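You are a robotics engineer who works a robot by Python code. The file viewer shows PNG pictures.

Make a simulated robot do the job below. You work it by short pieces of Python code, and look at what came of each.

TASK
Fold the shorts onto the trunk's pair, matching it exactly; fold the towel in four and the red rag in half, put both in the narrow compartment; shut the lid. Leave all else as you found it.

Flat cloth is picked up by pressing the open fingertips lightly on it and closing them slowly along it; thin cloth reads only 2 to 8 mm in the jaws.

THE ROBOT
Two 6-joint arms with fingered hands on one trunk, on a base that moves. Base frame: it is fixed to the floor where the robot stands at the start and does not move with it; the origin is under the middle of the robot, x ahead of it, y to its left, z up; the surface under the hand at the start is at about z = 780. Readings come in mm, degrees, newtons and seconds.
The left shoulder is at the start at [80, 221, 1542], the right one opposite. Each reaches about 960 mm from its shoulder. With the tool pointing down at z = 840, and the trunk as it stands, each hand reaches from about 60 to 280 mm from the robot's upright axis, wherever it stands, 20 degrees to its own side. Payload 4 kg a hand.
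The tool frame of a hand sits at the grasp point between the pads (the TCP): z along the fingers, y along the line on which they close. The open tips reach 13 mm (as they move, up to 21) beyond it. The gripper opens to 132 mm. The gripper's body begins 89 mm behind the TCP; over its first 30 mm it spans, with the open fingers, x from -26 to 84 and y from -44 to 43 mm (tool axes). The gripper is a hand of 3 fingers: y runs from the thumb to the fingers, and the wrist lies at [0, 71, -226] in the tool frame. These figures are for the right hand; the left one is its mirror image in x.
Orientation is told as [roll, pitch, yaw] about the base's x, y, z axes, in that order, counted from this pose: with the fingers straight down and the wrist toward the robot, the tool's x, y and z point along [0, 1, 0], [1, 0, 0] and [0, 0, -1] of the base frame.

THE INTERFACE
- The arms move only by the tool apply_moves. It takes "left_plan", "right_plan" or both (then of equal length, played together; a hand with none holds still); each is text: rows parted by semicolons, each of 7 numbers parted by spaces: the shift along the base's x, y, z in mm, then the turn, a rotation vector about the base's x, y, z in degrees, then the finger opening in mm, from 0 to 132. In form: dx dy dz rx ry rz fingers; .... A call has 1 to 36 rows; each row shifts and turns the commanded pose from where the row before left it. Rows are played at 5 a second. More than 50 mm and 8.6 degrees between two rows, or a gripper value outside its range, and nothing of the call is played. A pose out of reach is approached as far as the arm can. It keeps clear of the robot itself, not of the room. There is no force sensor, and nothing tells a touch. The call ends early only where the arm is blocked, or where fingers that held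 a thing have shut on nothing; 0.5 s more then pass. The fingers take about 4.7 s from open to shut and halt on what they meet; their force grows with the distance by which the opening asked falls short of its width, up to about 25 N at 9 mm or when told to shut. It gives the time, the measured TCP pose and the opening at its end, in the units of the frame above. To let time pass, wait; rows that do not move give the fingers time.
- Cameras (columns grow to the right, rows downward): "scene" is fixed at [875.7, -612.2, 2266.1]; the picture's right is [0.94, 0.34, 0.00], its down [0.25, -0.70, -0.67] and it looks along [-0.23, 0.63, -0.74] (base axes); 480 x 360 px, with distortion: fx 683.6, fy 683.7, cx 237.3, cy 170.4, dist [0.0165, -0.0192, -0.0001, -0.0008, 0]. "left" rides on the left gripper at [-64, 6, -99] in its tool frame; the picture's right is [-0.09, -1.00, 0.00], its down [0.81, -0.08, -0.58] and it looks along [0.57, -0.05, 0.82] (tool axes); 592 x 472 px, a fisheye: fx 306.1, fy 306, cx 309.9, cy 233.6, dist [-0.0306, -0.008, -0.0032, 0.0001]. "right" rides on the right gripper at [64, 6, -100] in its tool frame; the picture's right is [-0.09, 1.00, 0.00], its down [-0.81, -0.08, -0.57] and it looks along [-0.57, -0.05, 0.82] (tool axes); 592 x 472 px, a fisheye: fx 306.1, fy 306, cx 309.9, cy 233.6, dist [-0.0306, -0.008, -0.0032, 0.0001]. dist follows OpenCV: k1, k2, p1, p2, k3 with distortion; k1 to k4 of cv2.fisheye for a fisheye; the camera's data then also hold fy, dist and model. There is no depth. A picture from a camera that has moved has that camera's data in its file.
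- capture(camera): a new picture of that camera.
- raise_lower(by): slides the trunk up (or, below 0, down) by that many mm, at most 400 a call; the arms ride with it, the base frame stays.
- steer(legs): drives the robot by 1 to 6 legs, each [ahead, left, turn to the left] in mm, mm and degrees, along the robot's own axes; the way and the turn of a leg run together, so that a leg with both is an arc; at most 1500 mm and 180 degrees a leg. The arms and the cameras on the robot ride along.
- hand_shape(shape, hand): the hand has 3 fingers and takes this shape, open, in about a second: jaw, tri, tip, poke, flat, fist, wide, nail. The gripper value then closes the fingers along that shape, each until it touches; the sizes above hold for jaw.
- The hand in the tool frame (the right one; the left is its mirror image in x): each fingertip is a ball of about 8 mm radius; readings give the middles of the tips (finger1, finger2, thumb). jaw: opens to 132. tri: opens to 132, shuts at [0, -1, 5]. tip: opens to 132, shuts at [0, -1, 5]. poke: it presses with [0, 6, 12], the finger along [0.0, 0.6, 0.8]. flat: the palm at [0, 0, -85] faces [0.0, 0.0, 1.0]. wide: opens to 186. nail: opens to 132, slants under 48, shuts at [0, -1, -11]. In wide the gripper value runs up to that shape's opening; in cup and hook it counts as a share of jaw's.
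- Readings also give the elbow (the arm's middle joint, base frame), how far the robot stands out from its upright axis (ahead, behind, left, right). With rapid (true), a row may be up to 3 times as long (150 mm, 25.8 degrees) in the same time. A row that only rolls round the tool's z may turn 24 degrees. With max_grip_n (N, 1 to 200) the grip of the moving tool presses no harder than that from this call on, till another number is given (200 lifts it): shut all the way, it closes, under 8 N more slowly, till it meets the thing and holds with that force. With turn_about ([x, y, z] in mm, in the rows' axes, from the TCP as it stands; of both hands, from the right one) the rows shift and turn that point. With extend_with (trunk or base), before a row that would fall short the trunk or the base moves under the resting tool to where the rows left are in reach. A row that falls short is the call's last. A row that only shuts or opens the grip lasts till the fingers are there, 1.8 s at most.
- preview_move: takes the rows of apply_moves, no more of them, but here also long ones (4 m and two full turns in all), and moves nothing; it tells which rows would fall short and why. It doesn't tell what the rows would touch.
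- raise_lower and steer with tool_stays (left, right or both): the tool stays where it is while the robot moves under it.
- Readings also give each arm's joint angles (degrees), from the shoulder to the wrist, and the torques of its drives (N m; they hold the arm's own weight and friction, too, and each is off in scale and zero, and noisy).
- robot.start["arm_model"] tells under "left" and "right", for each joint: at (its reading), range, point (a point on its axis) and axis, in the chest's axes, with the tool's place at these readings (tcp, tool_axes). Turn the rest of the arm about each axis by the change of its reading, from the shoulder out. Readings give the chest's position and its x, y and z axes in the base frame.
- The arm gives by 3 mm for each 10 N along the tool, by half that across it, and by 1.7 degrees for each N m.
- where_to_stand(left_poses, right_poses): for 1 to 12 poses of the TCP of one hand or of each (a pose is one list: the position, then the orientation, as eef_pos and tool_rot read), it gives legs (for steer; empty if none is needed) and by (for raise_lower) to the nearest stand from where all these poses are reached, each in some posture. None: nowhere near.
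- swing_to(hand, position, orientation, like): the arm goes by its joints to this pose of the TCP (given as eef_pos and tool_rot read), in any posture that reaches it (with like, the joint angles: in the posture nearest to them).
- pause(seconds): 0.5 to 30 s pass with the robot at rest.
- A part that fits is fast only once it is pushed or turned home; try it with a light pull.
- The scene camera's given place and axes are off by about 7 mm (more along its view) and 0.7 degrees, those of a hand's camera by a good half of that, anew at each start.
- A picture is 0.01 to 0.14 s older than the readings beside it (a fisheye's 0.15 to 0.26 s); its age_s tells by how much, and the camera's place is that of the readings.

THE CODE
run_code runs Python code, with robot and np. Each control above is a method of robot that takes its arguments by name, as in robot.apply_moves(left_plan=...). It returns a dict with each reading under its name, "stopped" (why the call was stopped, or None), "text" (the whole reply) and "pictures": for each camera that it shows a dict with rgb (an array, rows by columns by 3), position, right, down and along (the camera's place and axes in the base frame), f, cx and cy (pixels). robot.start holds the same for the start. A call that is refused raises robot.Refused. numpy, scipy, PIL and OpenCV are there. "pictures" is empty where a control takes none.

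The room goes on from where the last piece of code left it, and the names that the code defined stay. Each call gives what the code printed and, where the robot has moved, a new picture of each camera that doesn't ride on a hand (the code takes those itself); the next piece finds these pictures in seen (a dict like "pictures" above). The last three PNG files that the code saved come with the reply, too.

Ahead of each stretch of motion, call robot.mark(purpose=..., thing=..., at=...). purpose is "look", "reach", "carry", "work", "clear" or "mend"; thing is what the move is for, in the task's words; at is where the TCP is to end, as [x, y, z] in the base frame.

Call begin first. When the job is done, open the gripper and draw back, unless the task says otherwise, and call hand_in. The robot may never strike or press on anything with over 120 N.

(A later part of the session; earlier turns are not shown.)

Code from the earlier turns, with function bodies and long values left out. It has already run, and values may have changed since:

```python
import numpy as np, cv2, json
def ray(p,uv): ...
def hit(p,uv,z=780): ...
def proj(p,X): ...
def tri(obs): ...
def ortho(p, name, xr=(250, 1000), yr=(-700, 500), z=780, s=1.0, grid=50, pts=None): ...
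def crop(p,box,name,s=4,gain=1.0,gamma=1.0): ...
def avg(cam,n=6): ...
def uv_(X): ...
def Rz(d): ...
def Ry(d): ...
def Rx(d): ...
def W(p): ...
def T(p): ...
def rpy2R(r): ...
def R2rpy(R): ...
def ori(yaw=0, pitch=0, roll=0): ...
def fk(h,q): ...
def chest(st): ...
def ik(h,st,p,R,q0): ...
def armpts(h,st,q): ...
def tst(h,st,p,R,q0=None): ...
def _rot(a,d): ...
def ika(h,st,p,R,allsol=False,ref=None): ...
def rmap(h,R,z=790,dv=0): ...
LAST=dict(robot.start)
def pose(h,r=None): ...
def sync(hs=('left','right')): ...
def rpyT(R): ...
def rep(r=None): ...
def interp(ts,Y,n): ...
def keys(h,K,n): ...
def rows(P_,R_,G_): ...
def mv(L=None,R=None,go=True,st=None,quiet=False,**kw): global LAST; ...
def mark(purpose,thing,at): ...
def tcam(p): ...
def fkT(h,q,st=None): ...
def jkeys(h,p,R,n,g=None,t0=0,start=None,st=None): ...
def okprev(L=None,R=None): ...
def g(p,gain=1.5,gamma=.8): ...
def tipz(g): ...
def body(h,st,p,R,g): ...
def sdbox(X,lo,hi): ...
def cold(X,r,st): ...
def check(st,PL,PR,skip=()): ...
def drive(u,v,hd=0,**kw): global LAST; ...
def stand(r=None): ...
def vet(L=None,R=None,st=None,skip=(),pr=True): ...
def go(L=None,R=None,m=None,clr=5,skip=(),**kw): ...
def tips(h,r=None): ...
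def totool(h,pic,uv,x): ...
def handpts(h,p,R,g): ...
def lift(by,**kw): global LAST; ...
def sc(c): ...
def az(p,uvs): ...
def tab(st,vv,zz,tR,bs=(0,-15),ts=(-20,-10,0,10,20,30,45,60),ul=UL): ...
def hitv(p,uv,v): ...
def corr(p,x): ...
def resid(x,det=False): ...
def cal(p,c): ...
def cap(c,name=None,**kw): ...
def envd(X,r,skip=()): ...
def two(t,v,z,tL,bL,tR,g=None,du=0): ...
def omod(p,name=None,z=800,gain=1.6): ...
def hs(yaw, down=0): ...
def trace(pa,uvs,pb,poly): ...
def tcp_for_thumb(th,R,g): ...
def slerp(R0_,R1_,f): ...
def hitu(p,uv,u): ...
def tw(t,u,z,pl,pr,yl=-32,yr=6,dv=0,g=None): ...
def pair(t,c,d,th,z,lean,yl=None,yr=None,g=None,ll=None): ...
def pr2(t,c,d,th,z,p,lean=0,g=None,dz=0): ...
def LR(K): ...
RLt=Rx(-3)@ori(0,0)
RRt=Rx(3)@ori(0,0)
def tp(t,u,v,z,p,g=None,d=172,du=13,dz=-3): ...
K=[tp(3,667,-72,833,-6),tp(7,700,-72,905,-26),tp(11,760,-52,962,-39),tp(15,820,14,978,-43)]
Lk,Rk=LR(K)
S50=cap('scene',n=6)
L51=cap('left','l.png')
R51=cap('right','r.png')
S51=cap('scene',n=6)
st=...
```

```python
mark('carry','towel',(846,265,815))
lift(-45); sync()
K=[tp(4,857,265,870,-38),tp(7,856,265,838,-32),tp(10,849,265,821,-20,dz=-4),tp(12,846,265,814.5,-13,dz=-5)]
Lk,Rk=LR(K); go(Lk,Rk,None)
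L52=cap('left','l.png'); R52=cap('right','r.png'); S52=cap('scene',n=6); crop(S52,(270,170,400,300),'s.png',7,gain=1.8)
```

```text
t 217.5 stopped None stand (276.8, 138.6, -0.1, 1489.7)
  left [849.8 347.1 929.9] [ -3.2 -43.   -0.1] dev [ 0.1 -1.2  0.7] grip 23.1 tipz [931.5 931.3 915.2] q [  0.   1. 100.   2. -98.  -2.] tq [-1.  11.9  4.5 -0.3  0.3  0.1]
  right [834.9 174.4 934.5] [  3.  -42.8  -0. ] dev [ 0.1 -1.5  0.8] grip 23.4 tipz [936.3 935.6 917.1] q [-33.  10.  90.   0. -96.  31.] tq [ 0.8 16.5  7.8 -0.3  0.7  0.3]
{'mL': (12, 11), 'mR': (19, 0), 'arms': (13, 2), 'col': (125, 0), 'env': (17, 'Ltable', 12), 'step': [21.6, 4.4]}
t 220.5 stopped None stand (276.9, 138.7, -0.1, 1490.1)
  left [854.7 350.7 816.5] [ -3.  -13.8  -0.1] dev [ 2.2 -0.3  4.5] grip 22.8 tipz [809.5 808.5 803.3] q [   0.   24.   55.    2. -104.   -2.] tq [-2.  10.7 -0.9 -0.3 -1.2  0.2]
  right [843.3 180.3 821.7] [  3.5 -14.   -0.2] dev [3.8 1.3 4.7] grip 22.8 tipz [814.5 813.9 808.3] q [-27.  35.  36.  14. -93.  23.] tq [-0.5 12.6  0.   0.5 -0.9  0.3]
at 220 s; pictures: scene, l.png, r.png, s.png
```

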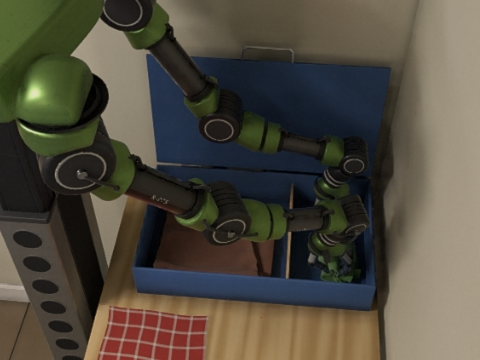

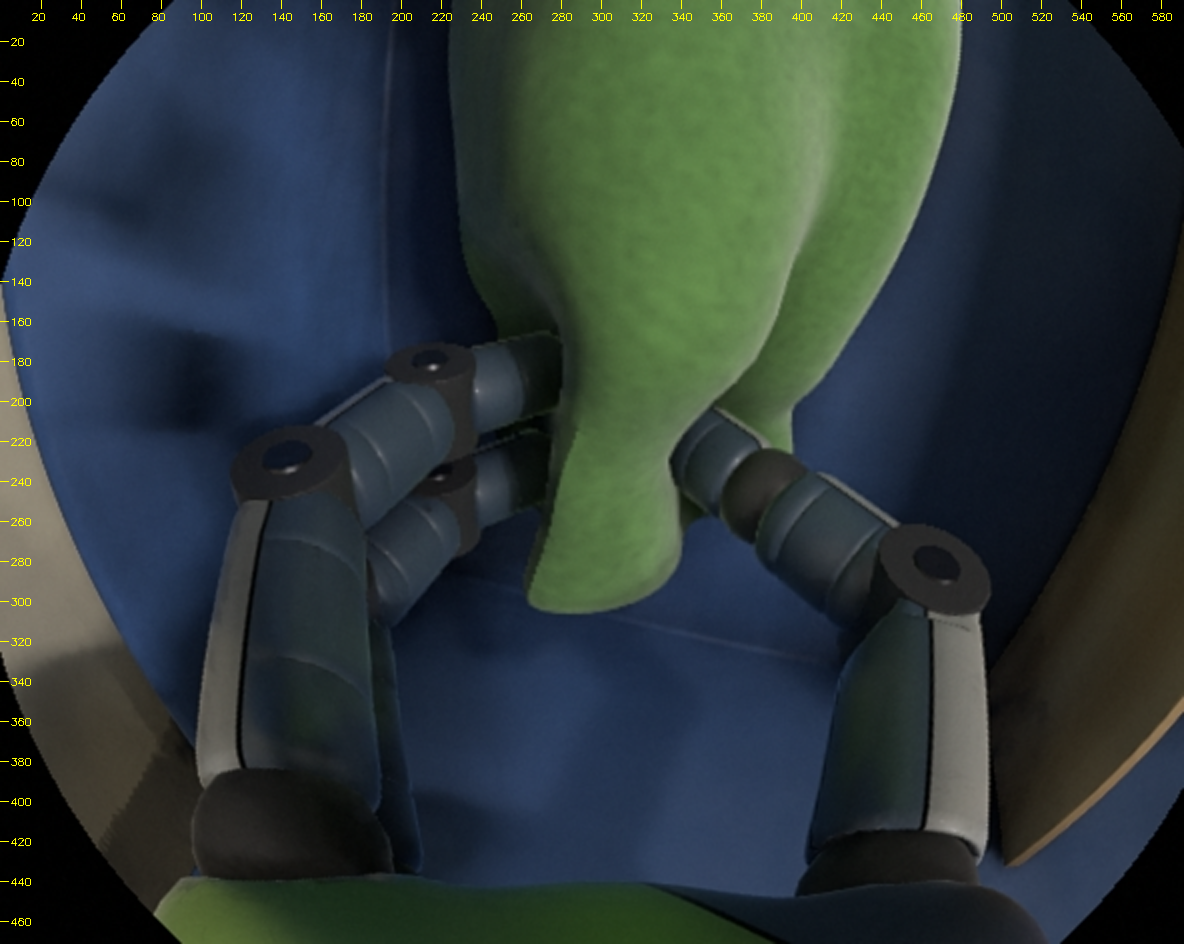

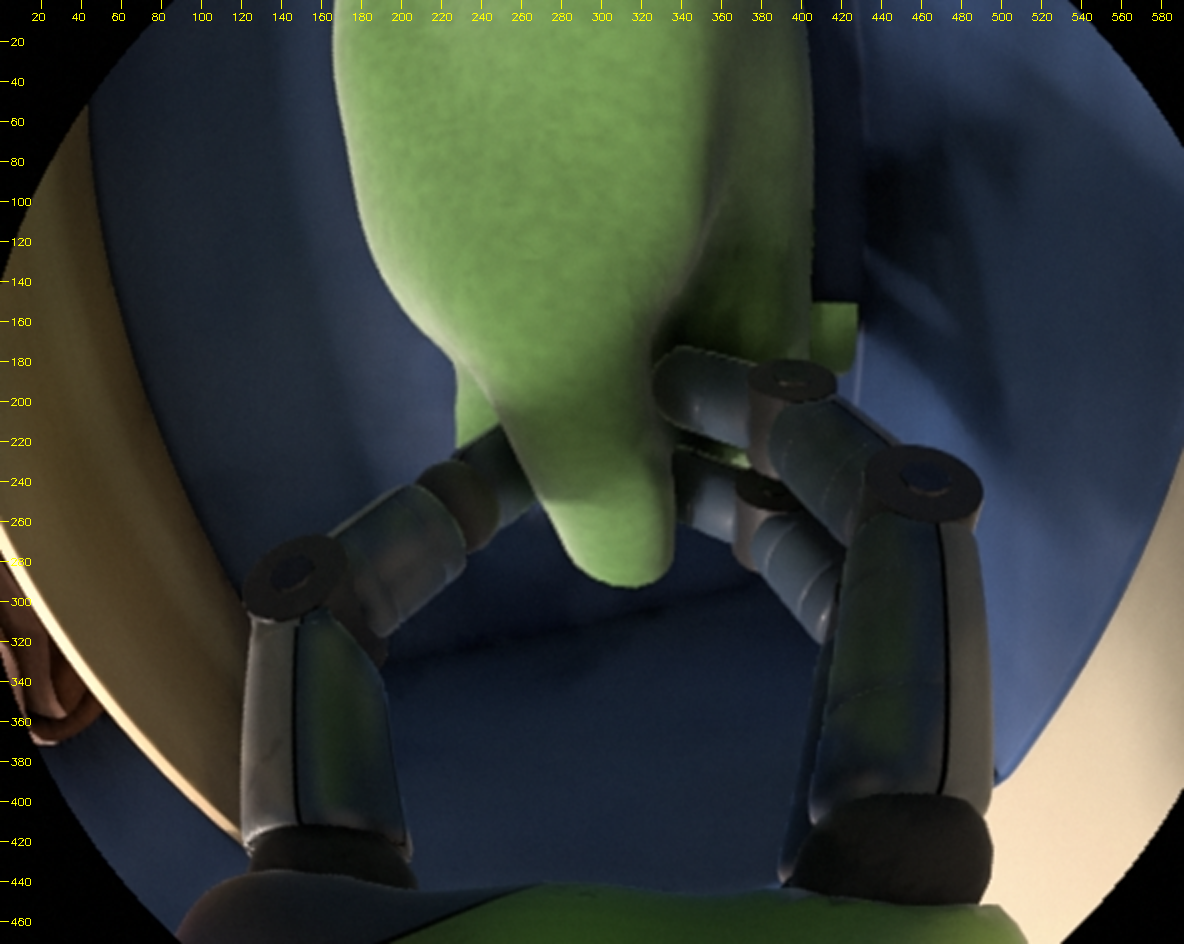

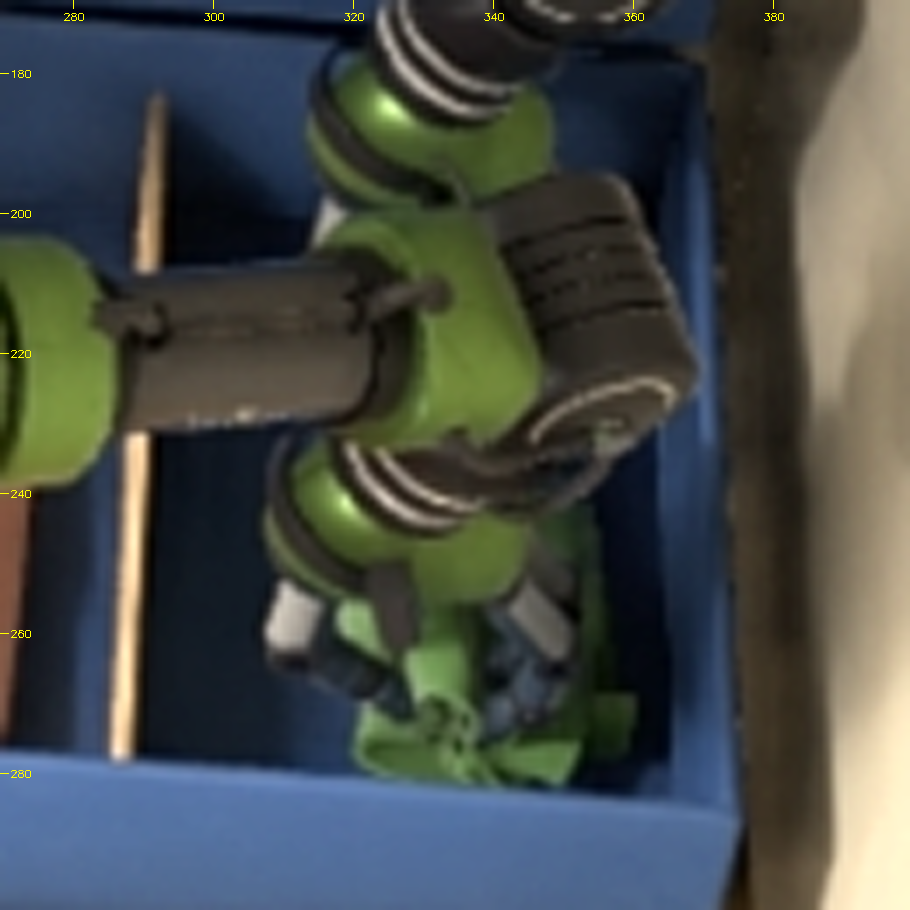

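```python
K=[tp(1,846,265,816,-13,g=28,dz=-5),tp(10,825,265,819,-12,g=72,dz=-5,du=10)]
Lk,Rk=LR(K); go(Lk,Rk,('work','towel',(825,265,819)))
L53=cap('left','l.png'); R53=cap('right','r.png'); S53=cap('scene',n=6); crop(S53,(270,170,400,300),'s.png',7,gain=1.8)
```

```text
{'mL': (8, 7), 'mR': (18, 8), 'arms': (12, 6), 'col': (154, 9), 'env': (10, 'Rdiv', 10), 'step': [3.7, 0.2]}
t 223.0 stopped None stand (276.9, 138.7, -0.1, 1489.9)
  left [831.3 350.1 819.4] [ -3.2 -11.6   0.1] dev [ 1.3 -0.9  2.9] grip 74.9 tipz [815.1 814.3 797.8] q [   0.   20.   60.    2. -109.   -1.] tq [-1.5 10.8  1.2 -0.4 -0.4  0.1]
  right [820.4 178.8 821.4] [  3.1 -12.2  -0.1] dev [ 0.4 -0.2 -0.1] grip 73.6 tipz [818.8 817.2 800.1] q [-27.  31.  44.  15. -98.  25.] tq [ 0.6 19.1  5.5  0.  -0.   0.4]
at 223 s; pictures: scene, l.png, r.png, s.png
```

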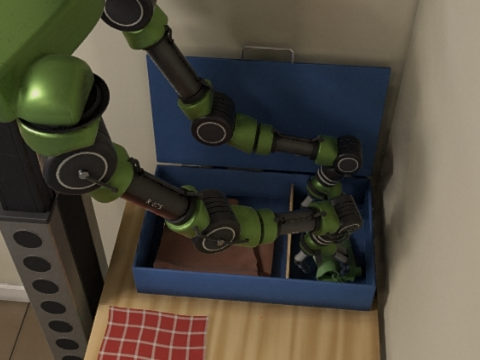

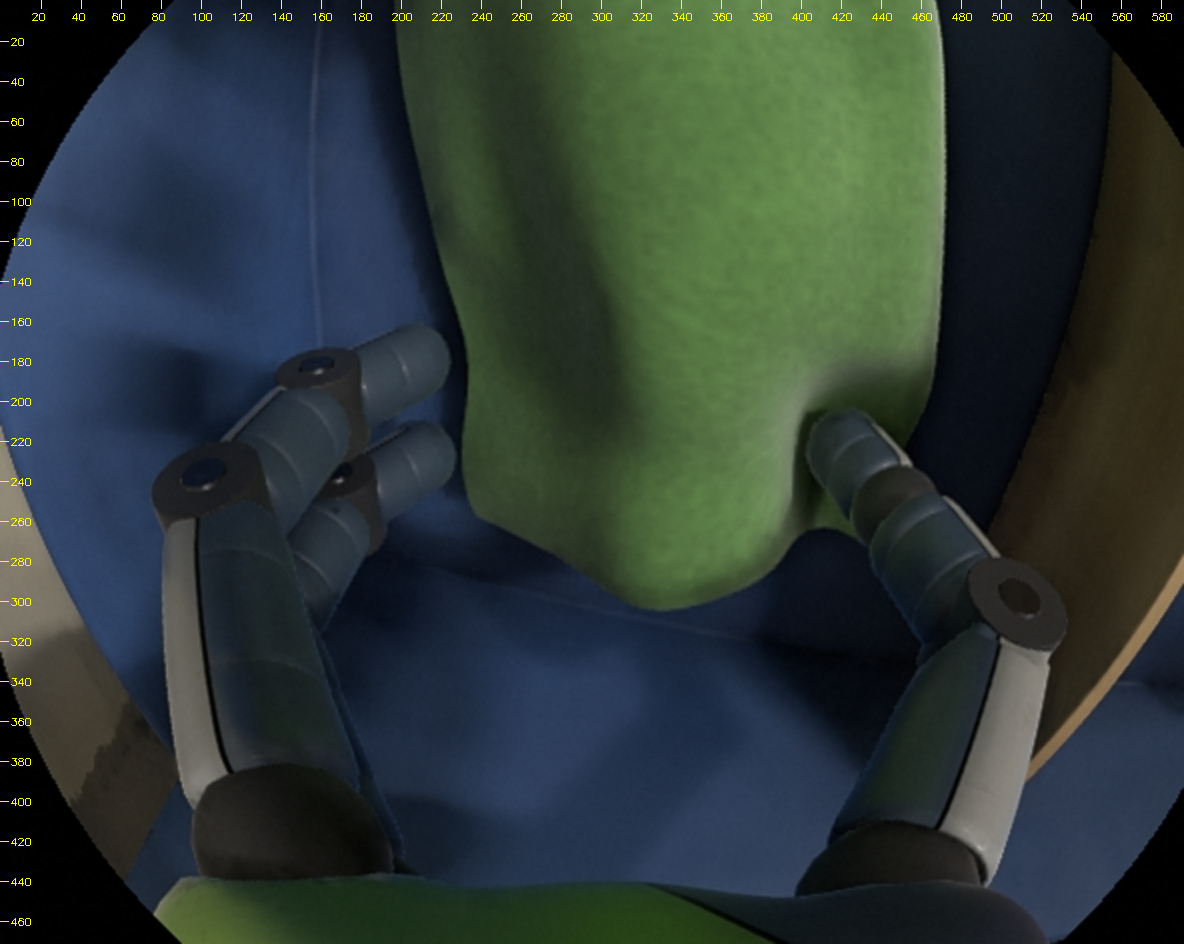

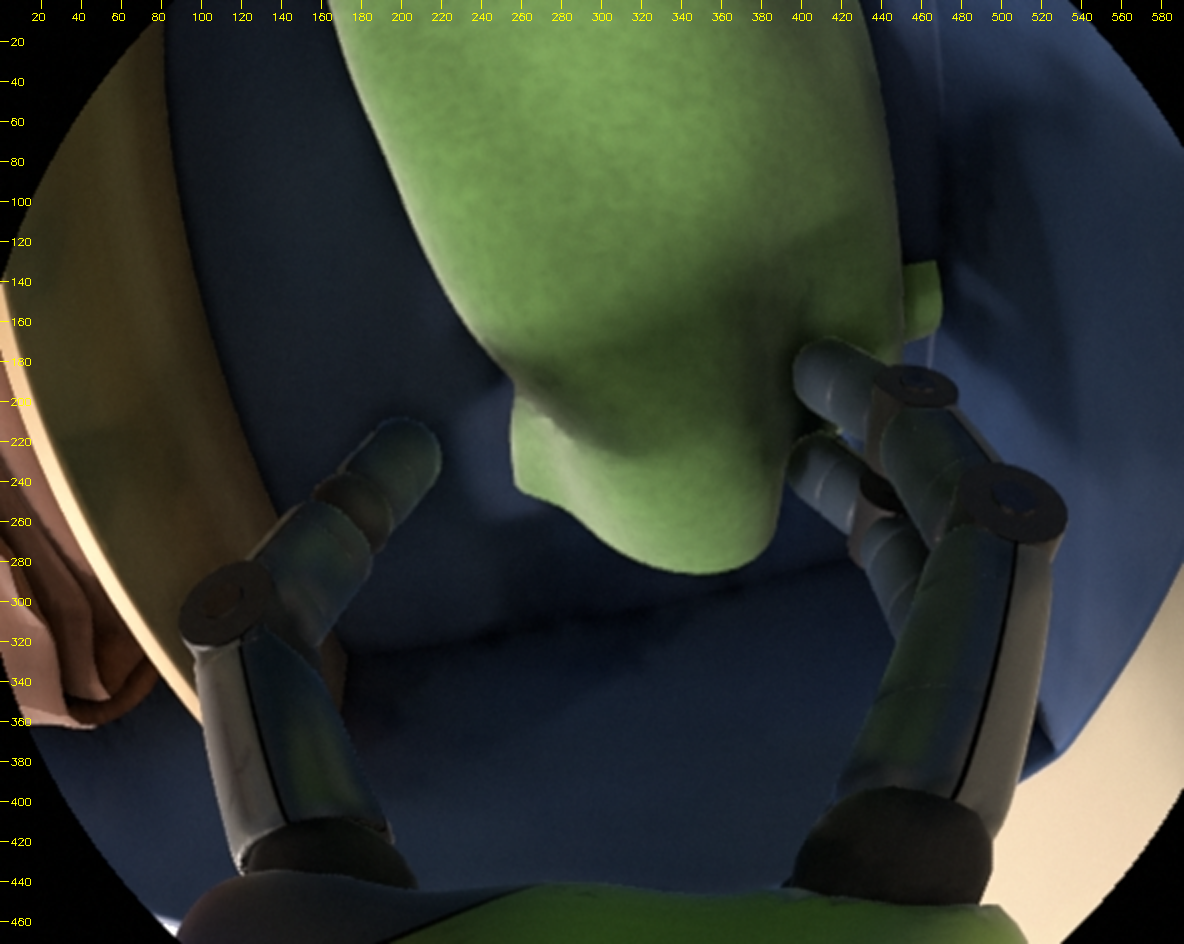

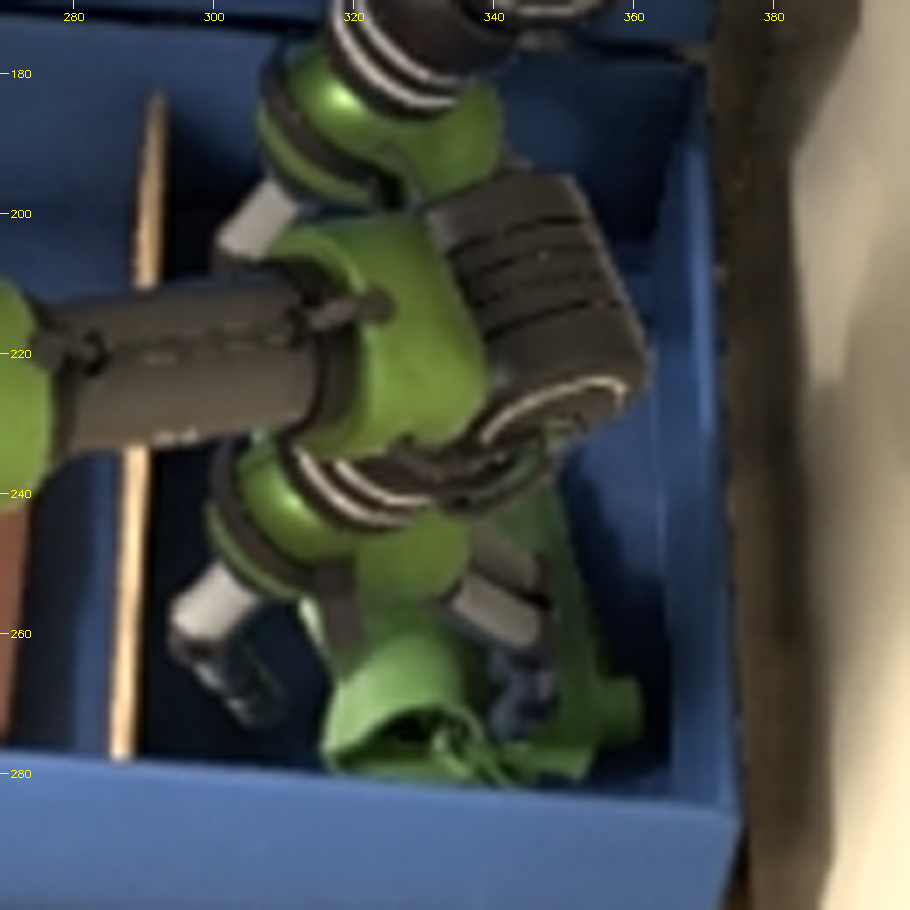

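```python
S53=cap('scene',n=16); crop(S53,(305,250,370,290),'s.png',16,gain=2.0,gamma=0.8)
ortho(L53,'l.png',(720,940),(90,440),810,3,20); ortho(R53,'r.png',(720,940),(90,440),810,3,20)
print(hitv(S53,[(316.5,278),(321,272),(328,270.5),(335,272),(339,277),(332,275),(353,281)],150).round(0).tolist())
```

```text
[[802.0, 150.0, 821.0], [811.0, 150.0, 849.0], [827.0, 150.0, 857.0], [845.0, 150.0, 853.0], [857.0, 150.0, 833.0], [839.0, 150.0, 839.0], [893.0, 150.0, 820.0]]
at 223 s; pictures: s.png, l.png, r.png
```

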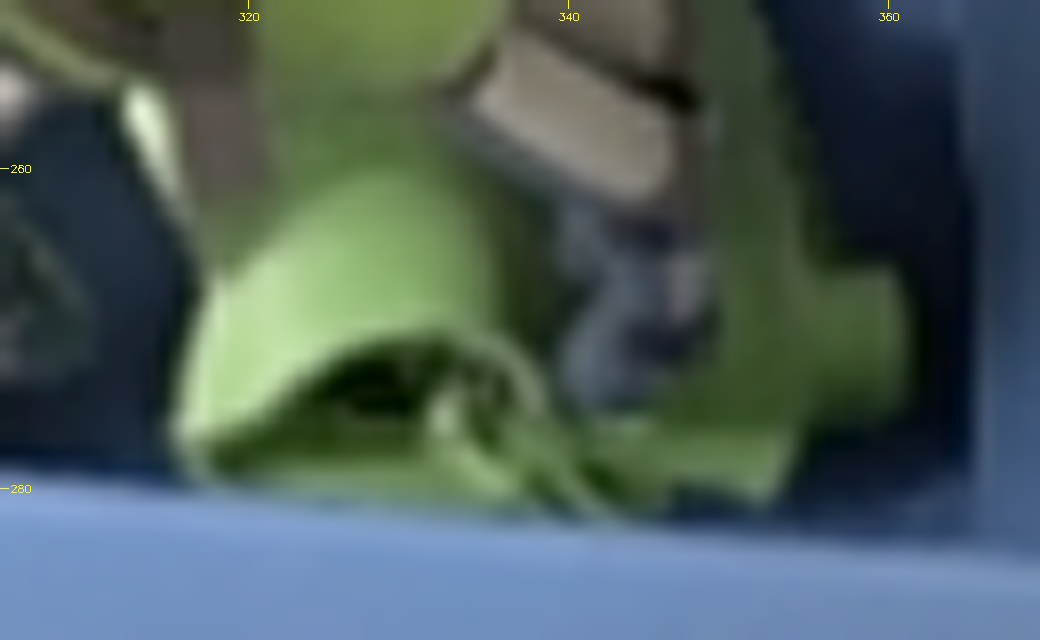

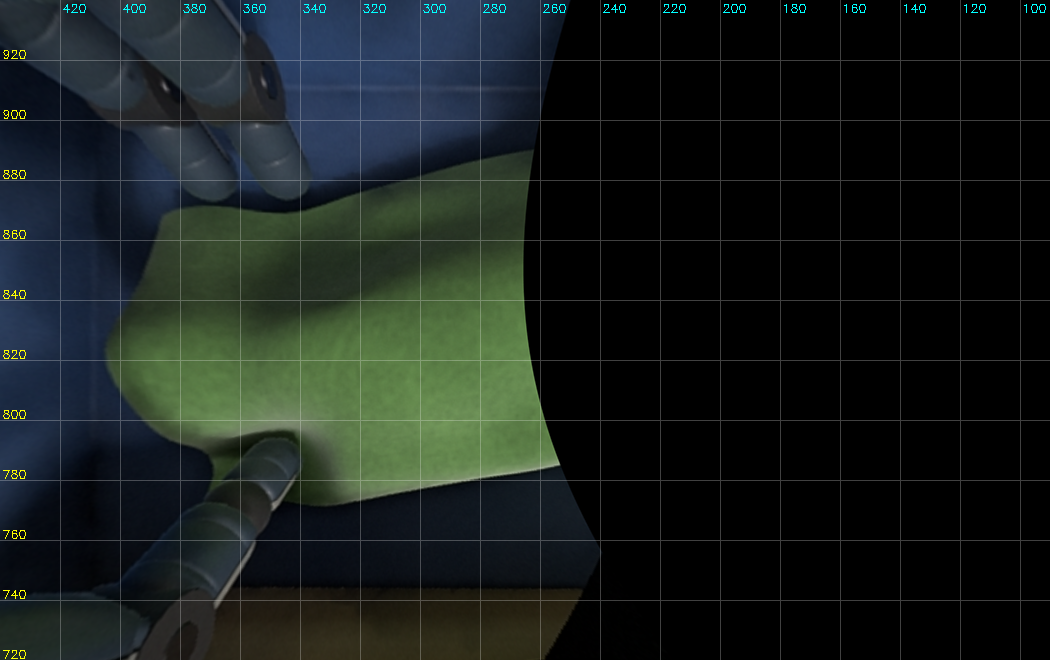

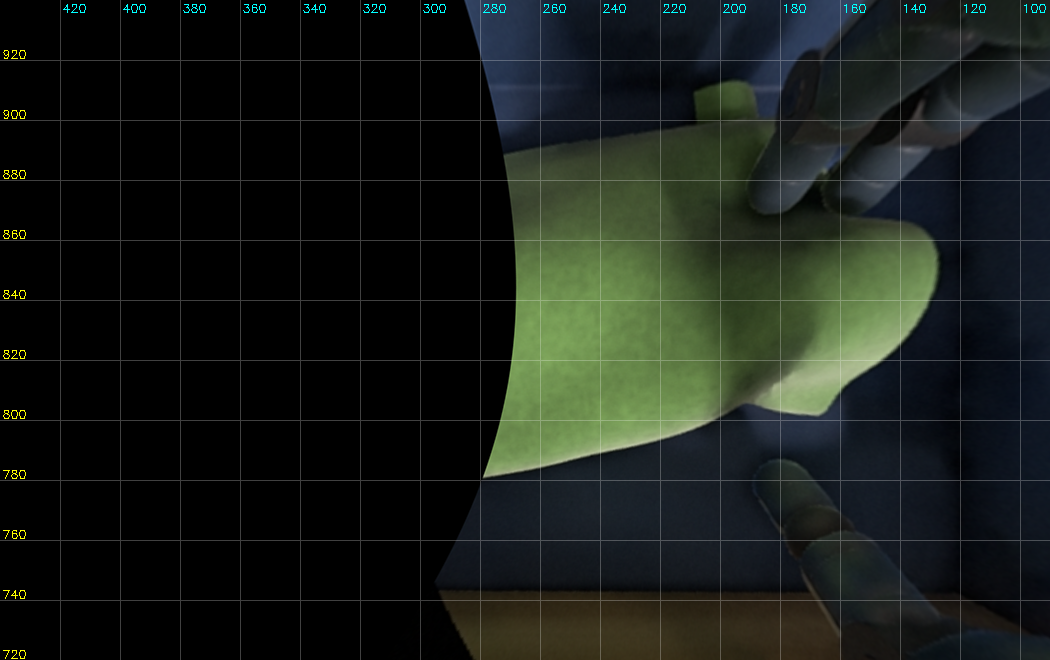

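```python
def m2(st,pl,Rl,pr_,Rr,g_=80):
    c=check(st,(np.array(pl,float),Rl,g_),(np.array(pr_,float),Rr,g_),('table',)); return (c['mL'],c['mR'],c['env'],c['arms'])
for bu,bv,hd in ((276.9,138.7,0),(276.9,138.7,7),(276.9,138.7,12),(290,138.7,7),(290,150,7)):
  for cz in (1450,1470,1490,1505):
    st=(bu,bv,hd,cz)
    print(st,m2(st,(820,360,812),RLt,(820,188,812),RRt),m2(st,(812,360,812),RLt,(838,188,812),Ry(-3)@RRt,40))
print(tips('left').round(1),tips('right').round(1))
print({k:LAST[k] for k in LAST if 'stand' in k or 'out' in k or 'extent' in k})
```

```text
(276.9, 138.7, 0, 1450) (-5, -4, ('Lwallb', 8), 11) (-6, -7, ('Rwallb', 2), 15)
(276.9, 138.7, 0, 1470) (-1, -16, ('Lwallb', 8), 11) (-2, -18, ('Rwallb', 2), 15)
(276.9, 138.7, 0, 1490) (5, -27, ('Lwallb', 8), 11) (3, -30, ('Rwallb', 2), 15)
(276.9, 138.7, 0, 1505) (9, -37, ('Lwallb', 8), 11) (7, -39, ('Rwallb', 2), 15)
(276.9, 138.7, 7, 1450) (-1, 5, ('Lwallb', 8), 11) (-2, 8, ('Rwallb', 2), 15)
(276.9, 138.7, 7, 1470) (5, 11, ('Lwallb', 8), 11) (3, 14, ('Rwallb', 2), 15)
(276.9, 138.7, 7, 1490) (-3, -5, ('Lwallb', 8), 11) (10, -7, ('Rwallb', 2), 15)
(276.9, 138.7, 7, 1505) (-12, -14, ('Lwallb', 8), 11) (-6, -17, ('Rwallb', 2), 15)
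(276.9, 138.7, 12, 1450) (5, 1, ('Lwallb', 8), 11) (3, 4, ('Rwallb', 2), 15)
(276.9, 138.7, 12, 1470) (-6, 6, ('Lwallb', 8), 11) (11, 9, ('Rwallb', 2), 15)
(276.9, 138.7, 12, 1490) (-18, 12, ('Lwallb', 8), 11) (-12, 15, ('Rwallb', 2), 15)
(276.9, 138.7, 12, 1505) (-28, 18, ('Lwallb', 8), 11) (-22, -1, ('Rwallb', 2), 15)
(290, 138.7, 7, 1450) (-3, 3, ('Lwallb', 8), 11) (-4, 6, ('Rwallb', 2), 15)
(290, 138.7, 7, 1470) (2, 8, ('Lwallb', 8), 11) (0, 11, ('Rwallb', 2), 15)
(290, 138.7, 7, 1490) (8, 15, ('Lwallb', 8), 11) (6, 18, ('Rwallb', 2), 15)
(290, 138.7, 7, 1505) (-2, -5, ('Lwallb', 8), 11) (12, -7, ('Rwallb', 2), 15)
(290, 150, 7, 1450) (-3, 2, ('Lwallb', 8), 11) (-4, 5, ('Rwallb', 2), 15)
(290, 150, 7, 1470) (2, 7, ('Lwallb', 8), 11) (0, 9, ('Rwallb', 2), 15)
(290, 150, 7, 1490) (8, 13, ('Lwallb', 8), 11) (6, 16, ('Rwallb', 2), 15)
(290, 150, 7, 1505) (-2, -2, ('Lwallb', 8), 11) (12, -4, ('Rwallb', 2), 15)
[[875.3 338.5 823.1]
 [874.9 361.8 822.3]
 [784.5 349.4 805.8]] [[866.2 190.6 826.8]
 [867.2 166.7 825.2]
 [777.  179.2 808.1]]
{"left joints allow a turn about the tool's z of": [170.0, -170.0], "right joints allow a turn about the tool's z of": [140.0, -200.0], 'stands out': [630.0, 290.0, 290.0, 320.0]}
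at 223 s; pictures: none, as the robot has not moved
```

```python
Lk=[(3,(823,350,815),Ry(-6)@RLt,60),(5,(819.5,350,807.5),RLt,53)]
go(Lk,None,('mend','towel',(820,350,807)))
L54=cap('left','l.png'); print(tips('left').round(1))
vet([(12,(820,350,807),RLt,110)],None,skip=('table',))
```

```text
{'mL': (5, 3), 'mR': (18, 0), 'arms': (12, 0), 'col': (154, 0), 'env': (8, 'Lwallb', 5), 'step': [4.6, 3.6]}
t 224.7 stopped None stand (276.9, 138.7, -0.1, 1490.0)
  left [821.3 349.7 809.4] [-3.2 -0.2  0.2] dev [ 1.8 -0.3  1.9] grip 37.3 tipz [797.4 795.6 798.9] q [   0.   30.   41.    2. -111.   -1.] tq [-2.  14.2  0.5 -0.2 -0.4  0.1]
  right [820.1 179.2 821.2] [  3.1 -12.2  -0.1] dev [ 0.1  0.2 -0.3] grip 71.0 tipz [818.3 817.5 799.9] q [-27.  31.  43.  15. -98.  25.] tq [ 0.6 19.4  4.8  0.1  0.   0.3]
[[847.1 337.7 805.4]
 [846.9 361.1 803.6]
 [797.3 350.1 806.9]]
{'mL': (6, 0), 'mR': (18, 0), 'arms': (16, 0), 'col': (154, 0), 'env': (8, 'Lwallb', 0), 'step': [0.1, 0.0]}
at 225 s; pictures: scene, l.png
```

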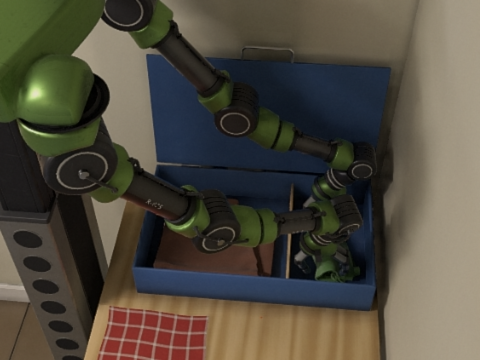

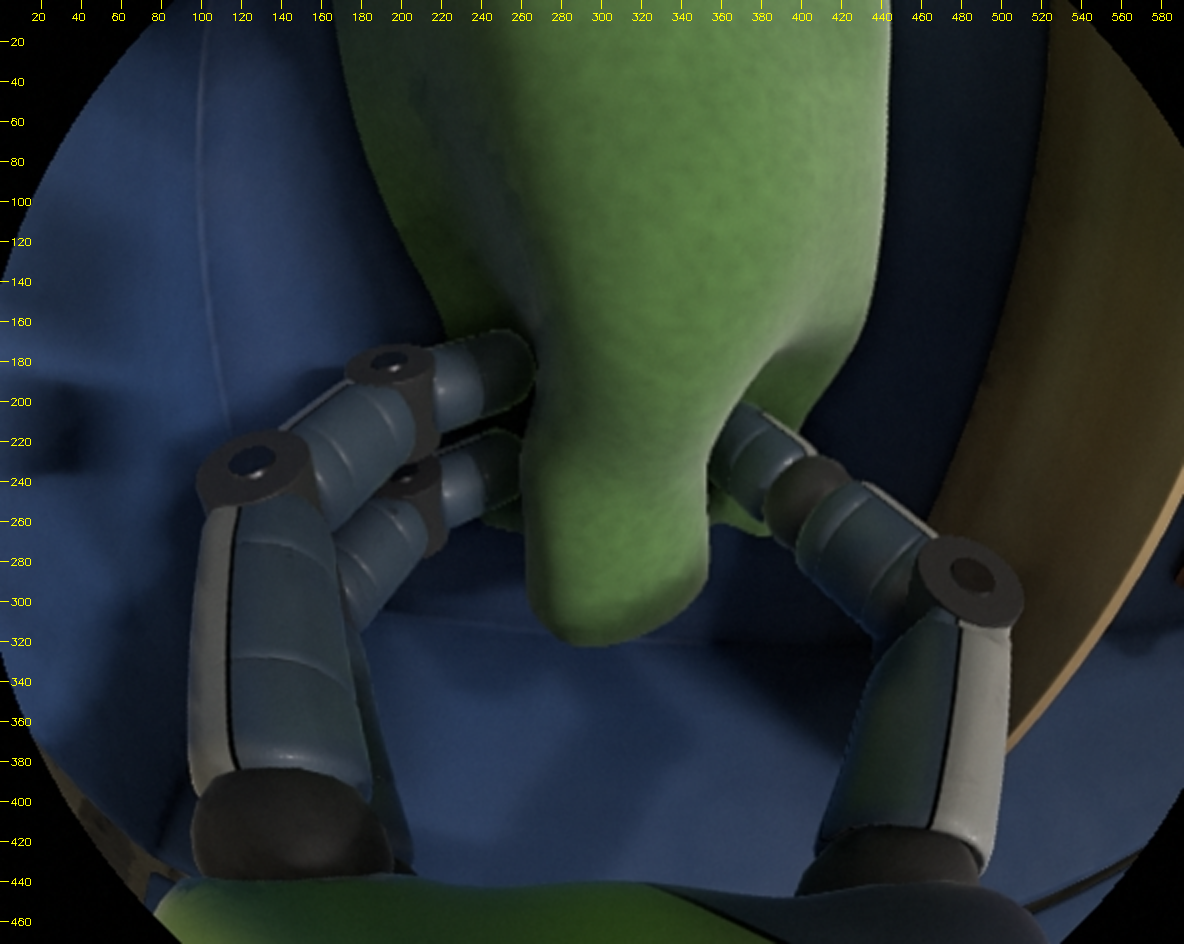

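```python
go([(1,(819.5,350,806.5),RLt,56),(12,(820,350,806.5),RLt,104),(14,(820,350,806.5),RLt,104)],None,None)
L55=cap('left','l.png'); R55=cap('right','r.png'); print(tips('left').round(1))
S55=cap('scene',n=6); crop(S55,(270,170,400,300),'s.png',7,gain=1.8)
```

```text
{'mL': (6, 0), 'mR': (18, 0), 'arms': (16, 0), 'col': (154, 0), 'env': (8, 'Lwallb', 0), 'step': [1.0, 0.0]}
t 229.5 stopped None stand (276.8, 138.6, -0.1, 1489.9)
  left [820.4 349.  807.9] [-3.2  0.5  0.3] dev [ 0.4 -1.   1.4] grip 105.3 tipz [794.5 794.6 796.8] q [   0.   31.   39.    3. -110.   -1.] tq [-1.  16.7  2.  -0.5 -0.   0.1]
  right [820.1 179.2 820.9] [  3.1 -12.2  -0.1] dev [ 0.1  0.2 -0.6] grip 72.3 tipz [817.9 815.9 799.6] q [-27.  31.  43.  15. -98.  25.] tq [ 0.7 20.4  5.5  0.1  0.1  0.3]
[[881.2 337.4 802.5]
 [880.5 361.6 802.6]
 [757.6 348.1 804.8]]
at 230 s; pictures: scene, l.png, r.png, s.png
```

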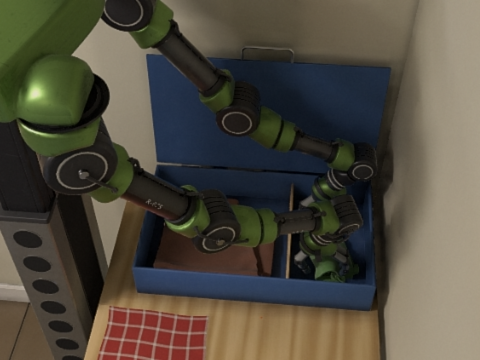

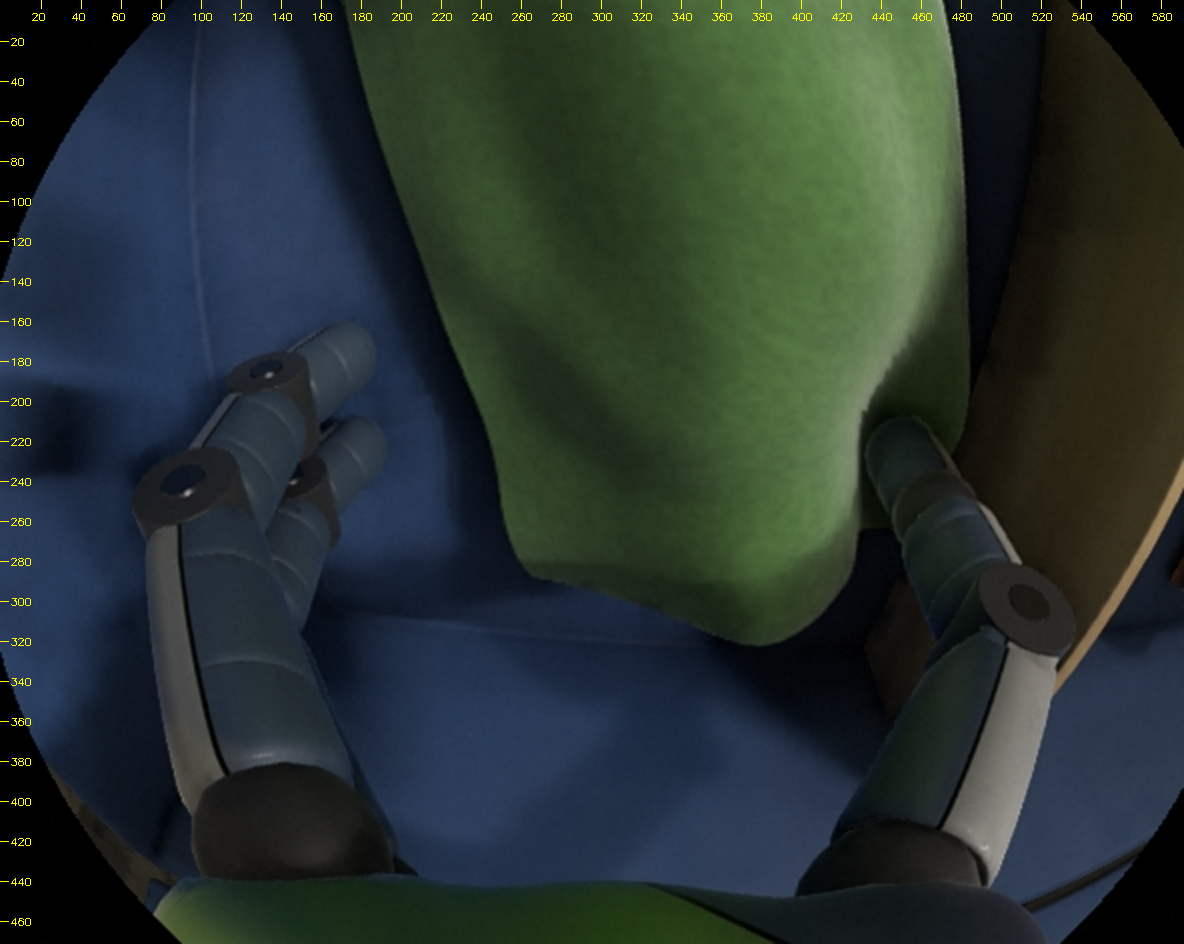

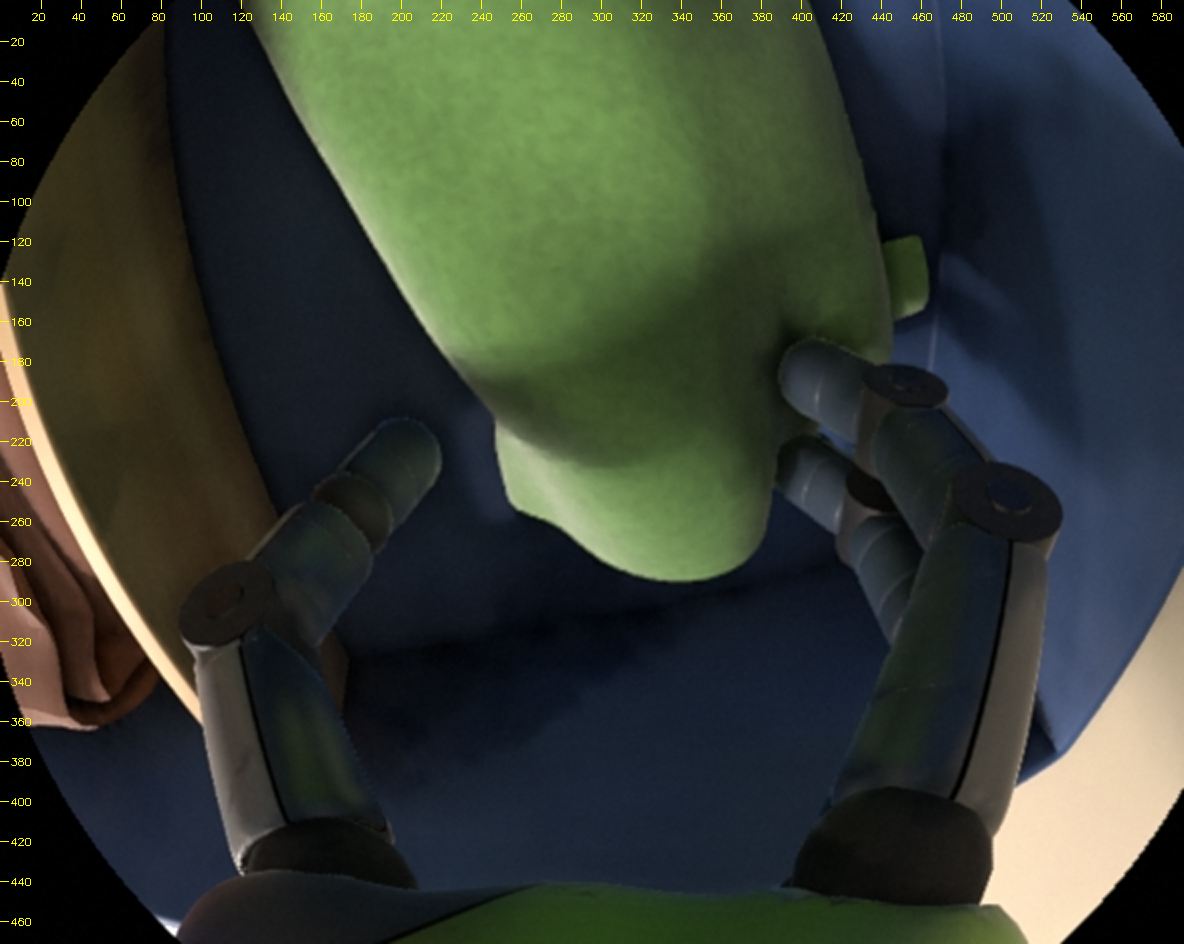

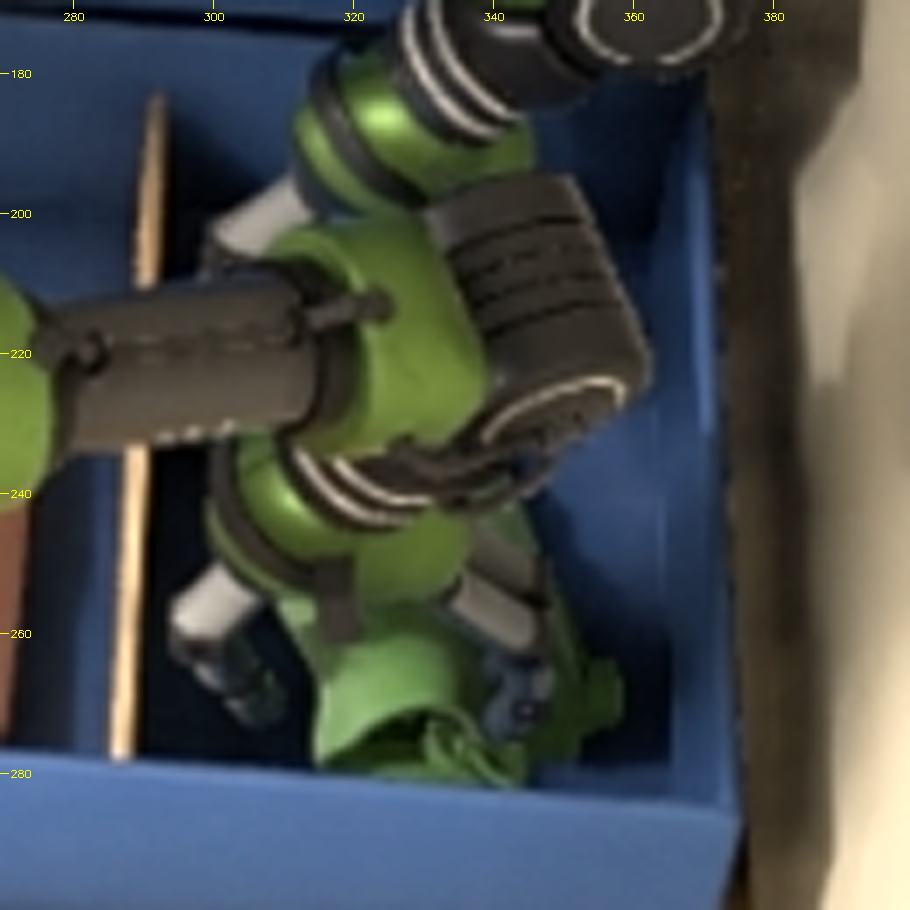

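```python
Lk=[(3,(824,350,845),Ry(-13)@RLt,98),(7,(822,350,900),Ry(-28)@RLt,60)]
Rk=[(3,(824,179,850),Ry(-17)@RRt,72),(7,(845,179,900),Ry(-28)@RRt,60)]
go(Lk,Rk,('mend','towel',(830,265,900)))
L56=cap('left',n=4); R56=cap('right',n=4); S56=cap('scene',n=10); crop(S56,(280,190,380,290),'s.png',9,gain=1.8)
ortho(L56,'l.png',(720,940),(90,440),810,3,20); ortho(R56,'r.png',(720,940),(90,440),810,3,20)
```

```text
{'mL': (2, 2), 'mR': (12, 5), 'arms': (10, 4), 'col': (133, 7), 'env': (8, 'Lwallb', 0), 'step': [18.1, 5.4]}
t 231.7 stopped None stand (276.8, 138.7, -0.1, 1489.8)
  left [821.8 349.8 899.8] [ -2.9 -28.2   0. ] dev [-0.2 -0.2 -0.2] grip 56.4 tipz [904.8 904.  872.3] q [   0.    6.   93.    2. -110.   -1.] tq [-1.7 11.5  3.8 -0.1 -0.2  0.1]
  right [844.9 179.  899.4] [  3.2 -28.   -0.1] dev [-0.1  0.  -0.6] grip 60.1 tipz [905.  903.3 869.5] q [ -29.   20.   73.    8. -102.   29.] tq [ 0.  18.1  7.4 -0.   0.4  0.3]
at 232 s; pictures: scene, s.png, l.png, r.png
```

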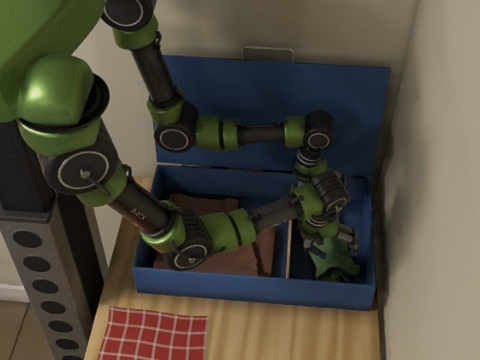

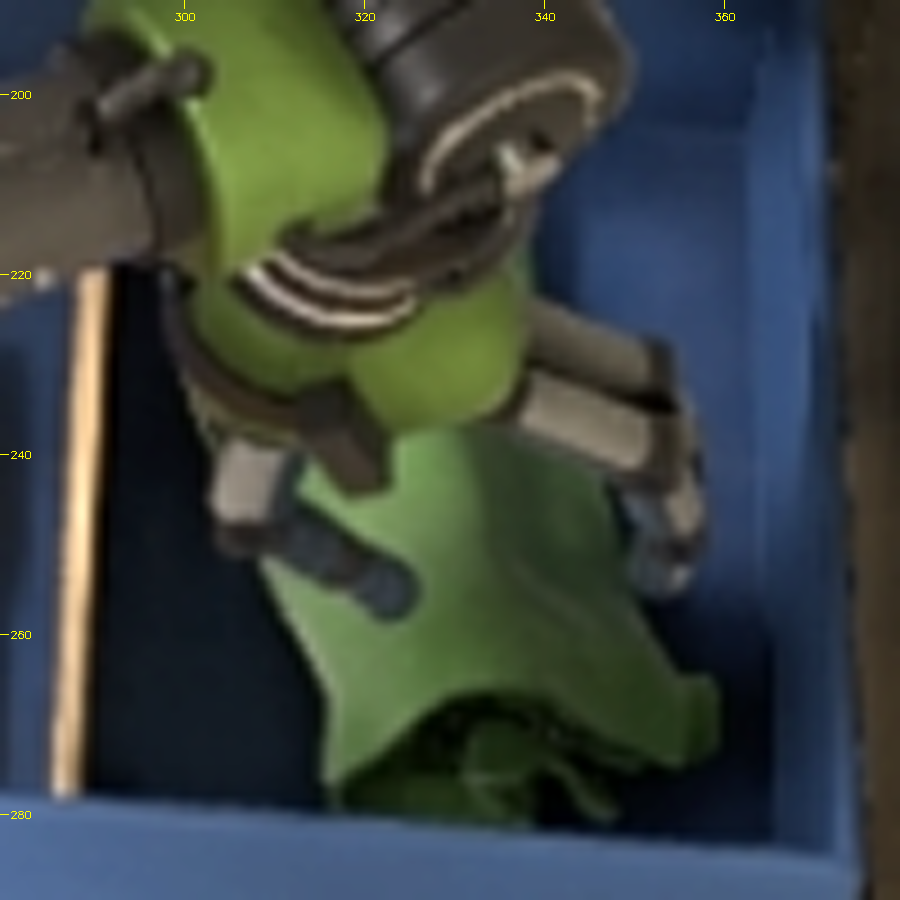

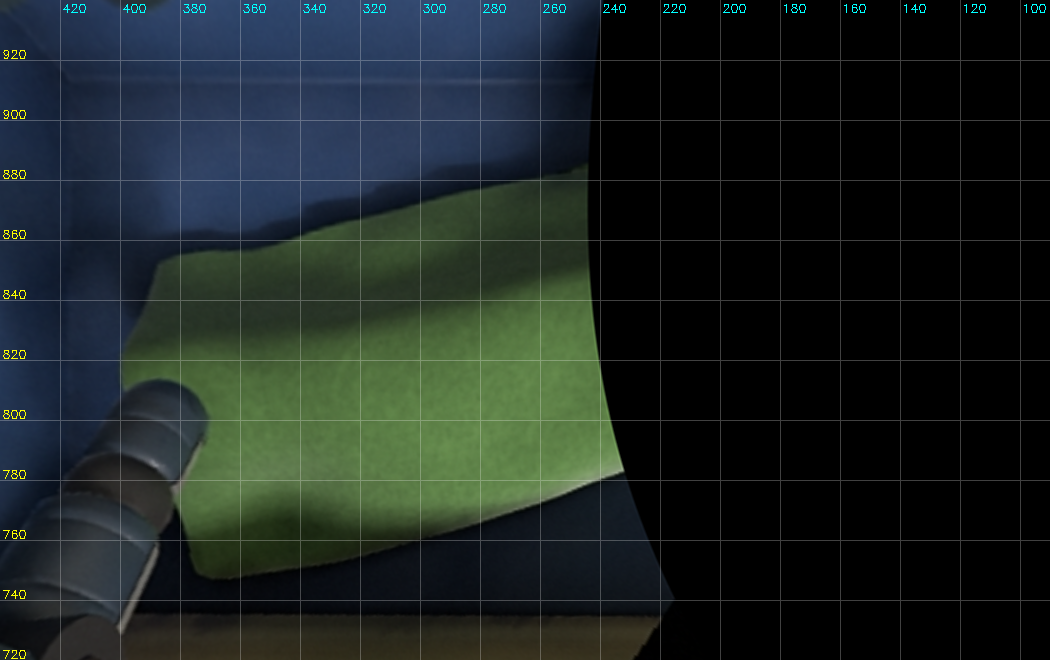

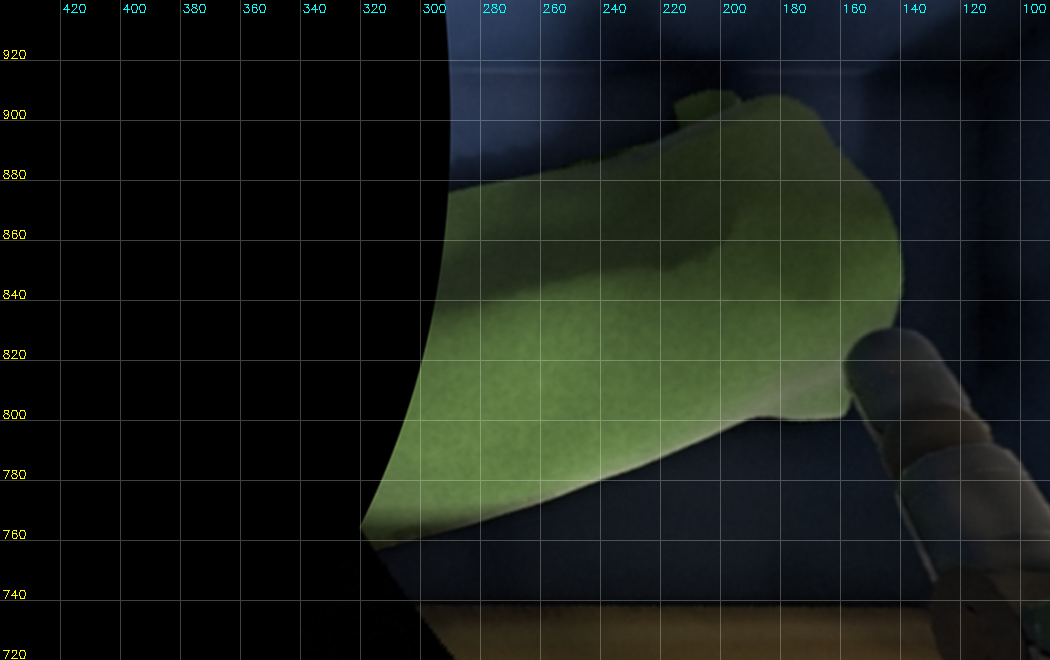

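```python
crop(S56,(305,255,365,290),'s.png',18,gain=2.6,gamma=0.7)
crop(L56,(180,0,460,260),'l.png',4,gain=1.7,gamma=0.75); crop(R56,(150,0,430,260),'r.png',4,gain=1.7,gamma=0.75)
for v in (150,160): print(v,hitv(S56,[(315.5,277),(320,274),(327,268),(333,266.5),(340,268),(347,272),(354,274.5),(331,273.5),(336,270),(334,280),(341,274),(347,280)],v).round(0).tolist())
print(L56['position'],R56['position'])
```

```text
150 [[799.0, 150.0, 825.0], [809.0, 150.0, 840.0], [824.0, 150.0, 868.0], [838.0, 150.0, 876.0], [855.0, 150.0, 872.0], [874.0, 150.0, 857.0], [892.0, 150.0, 848.0], [836.0, 150.0, 845.0], [846.0, 150.0, 862.0], [846.0, 150.0, 818.0], [860.0, 150.0, 846.0], [878.0, 150.0, 822.0]]
160 [[800.0, 160.0, 810.0], [810.0, 160.0, 825.0], [825.0, 160.0, 853.0], [839.0, 160.0, 862.0], [857.0, 160.0, 858.0], [876.0, 160.0, 843.0], [894.0, 160.0, 834.0], [837.0, 160.0, 831.0], [848.0, 160.0, 848.0], [848.0, 160.0, 803.0], [862.0, 160.0, 832.0], [880.0, 160.0, 807.0]]
[776.98680482 291.18116942 995.33357108] [805.02106566 240.89767578 999.4685268 ]
at 232 s; pictures: s.png, l.png, r.png
```

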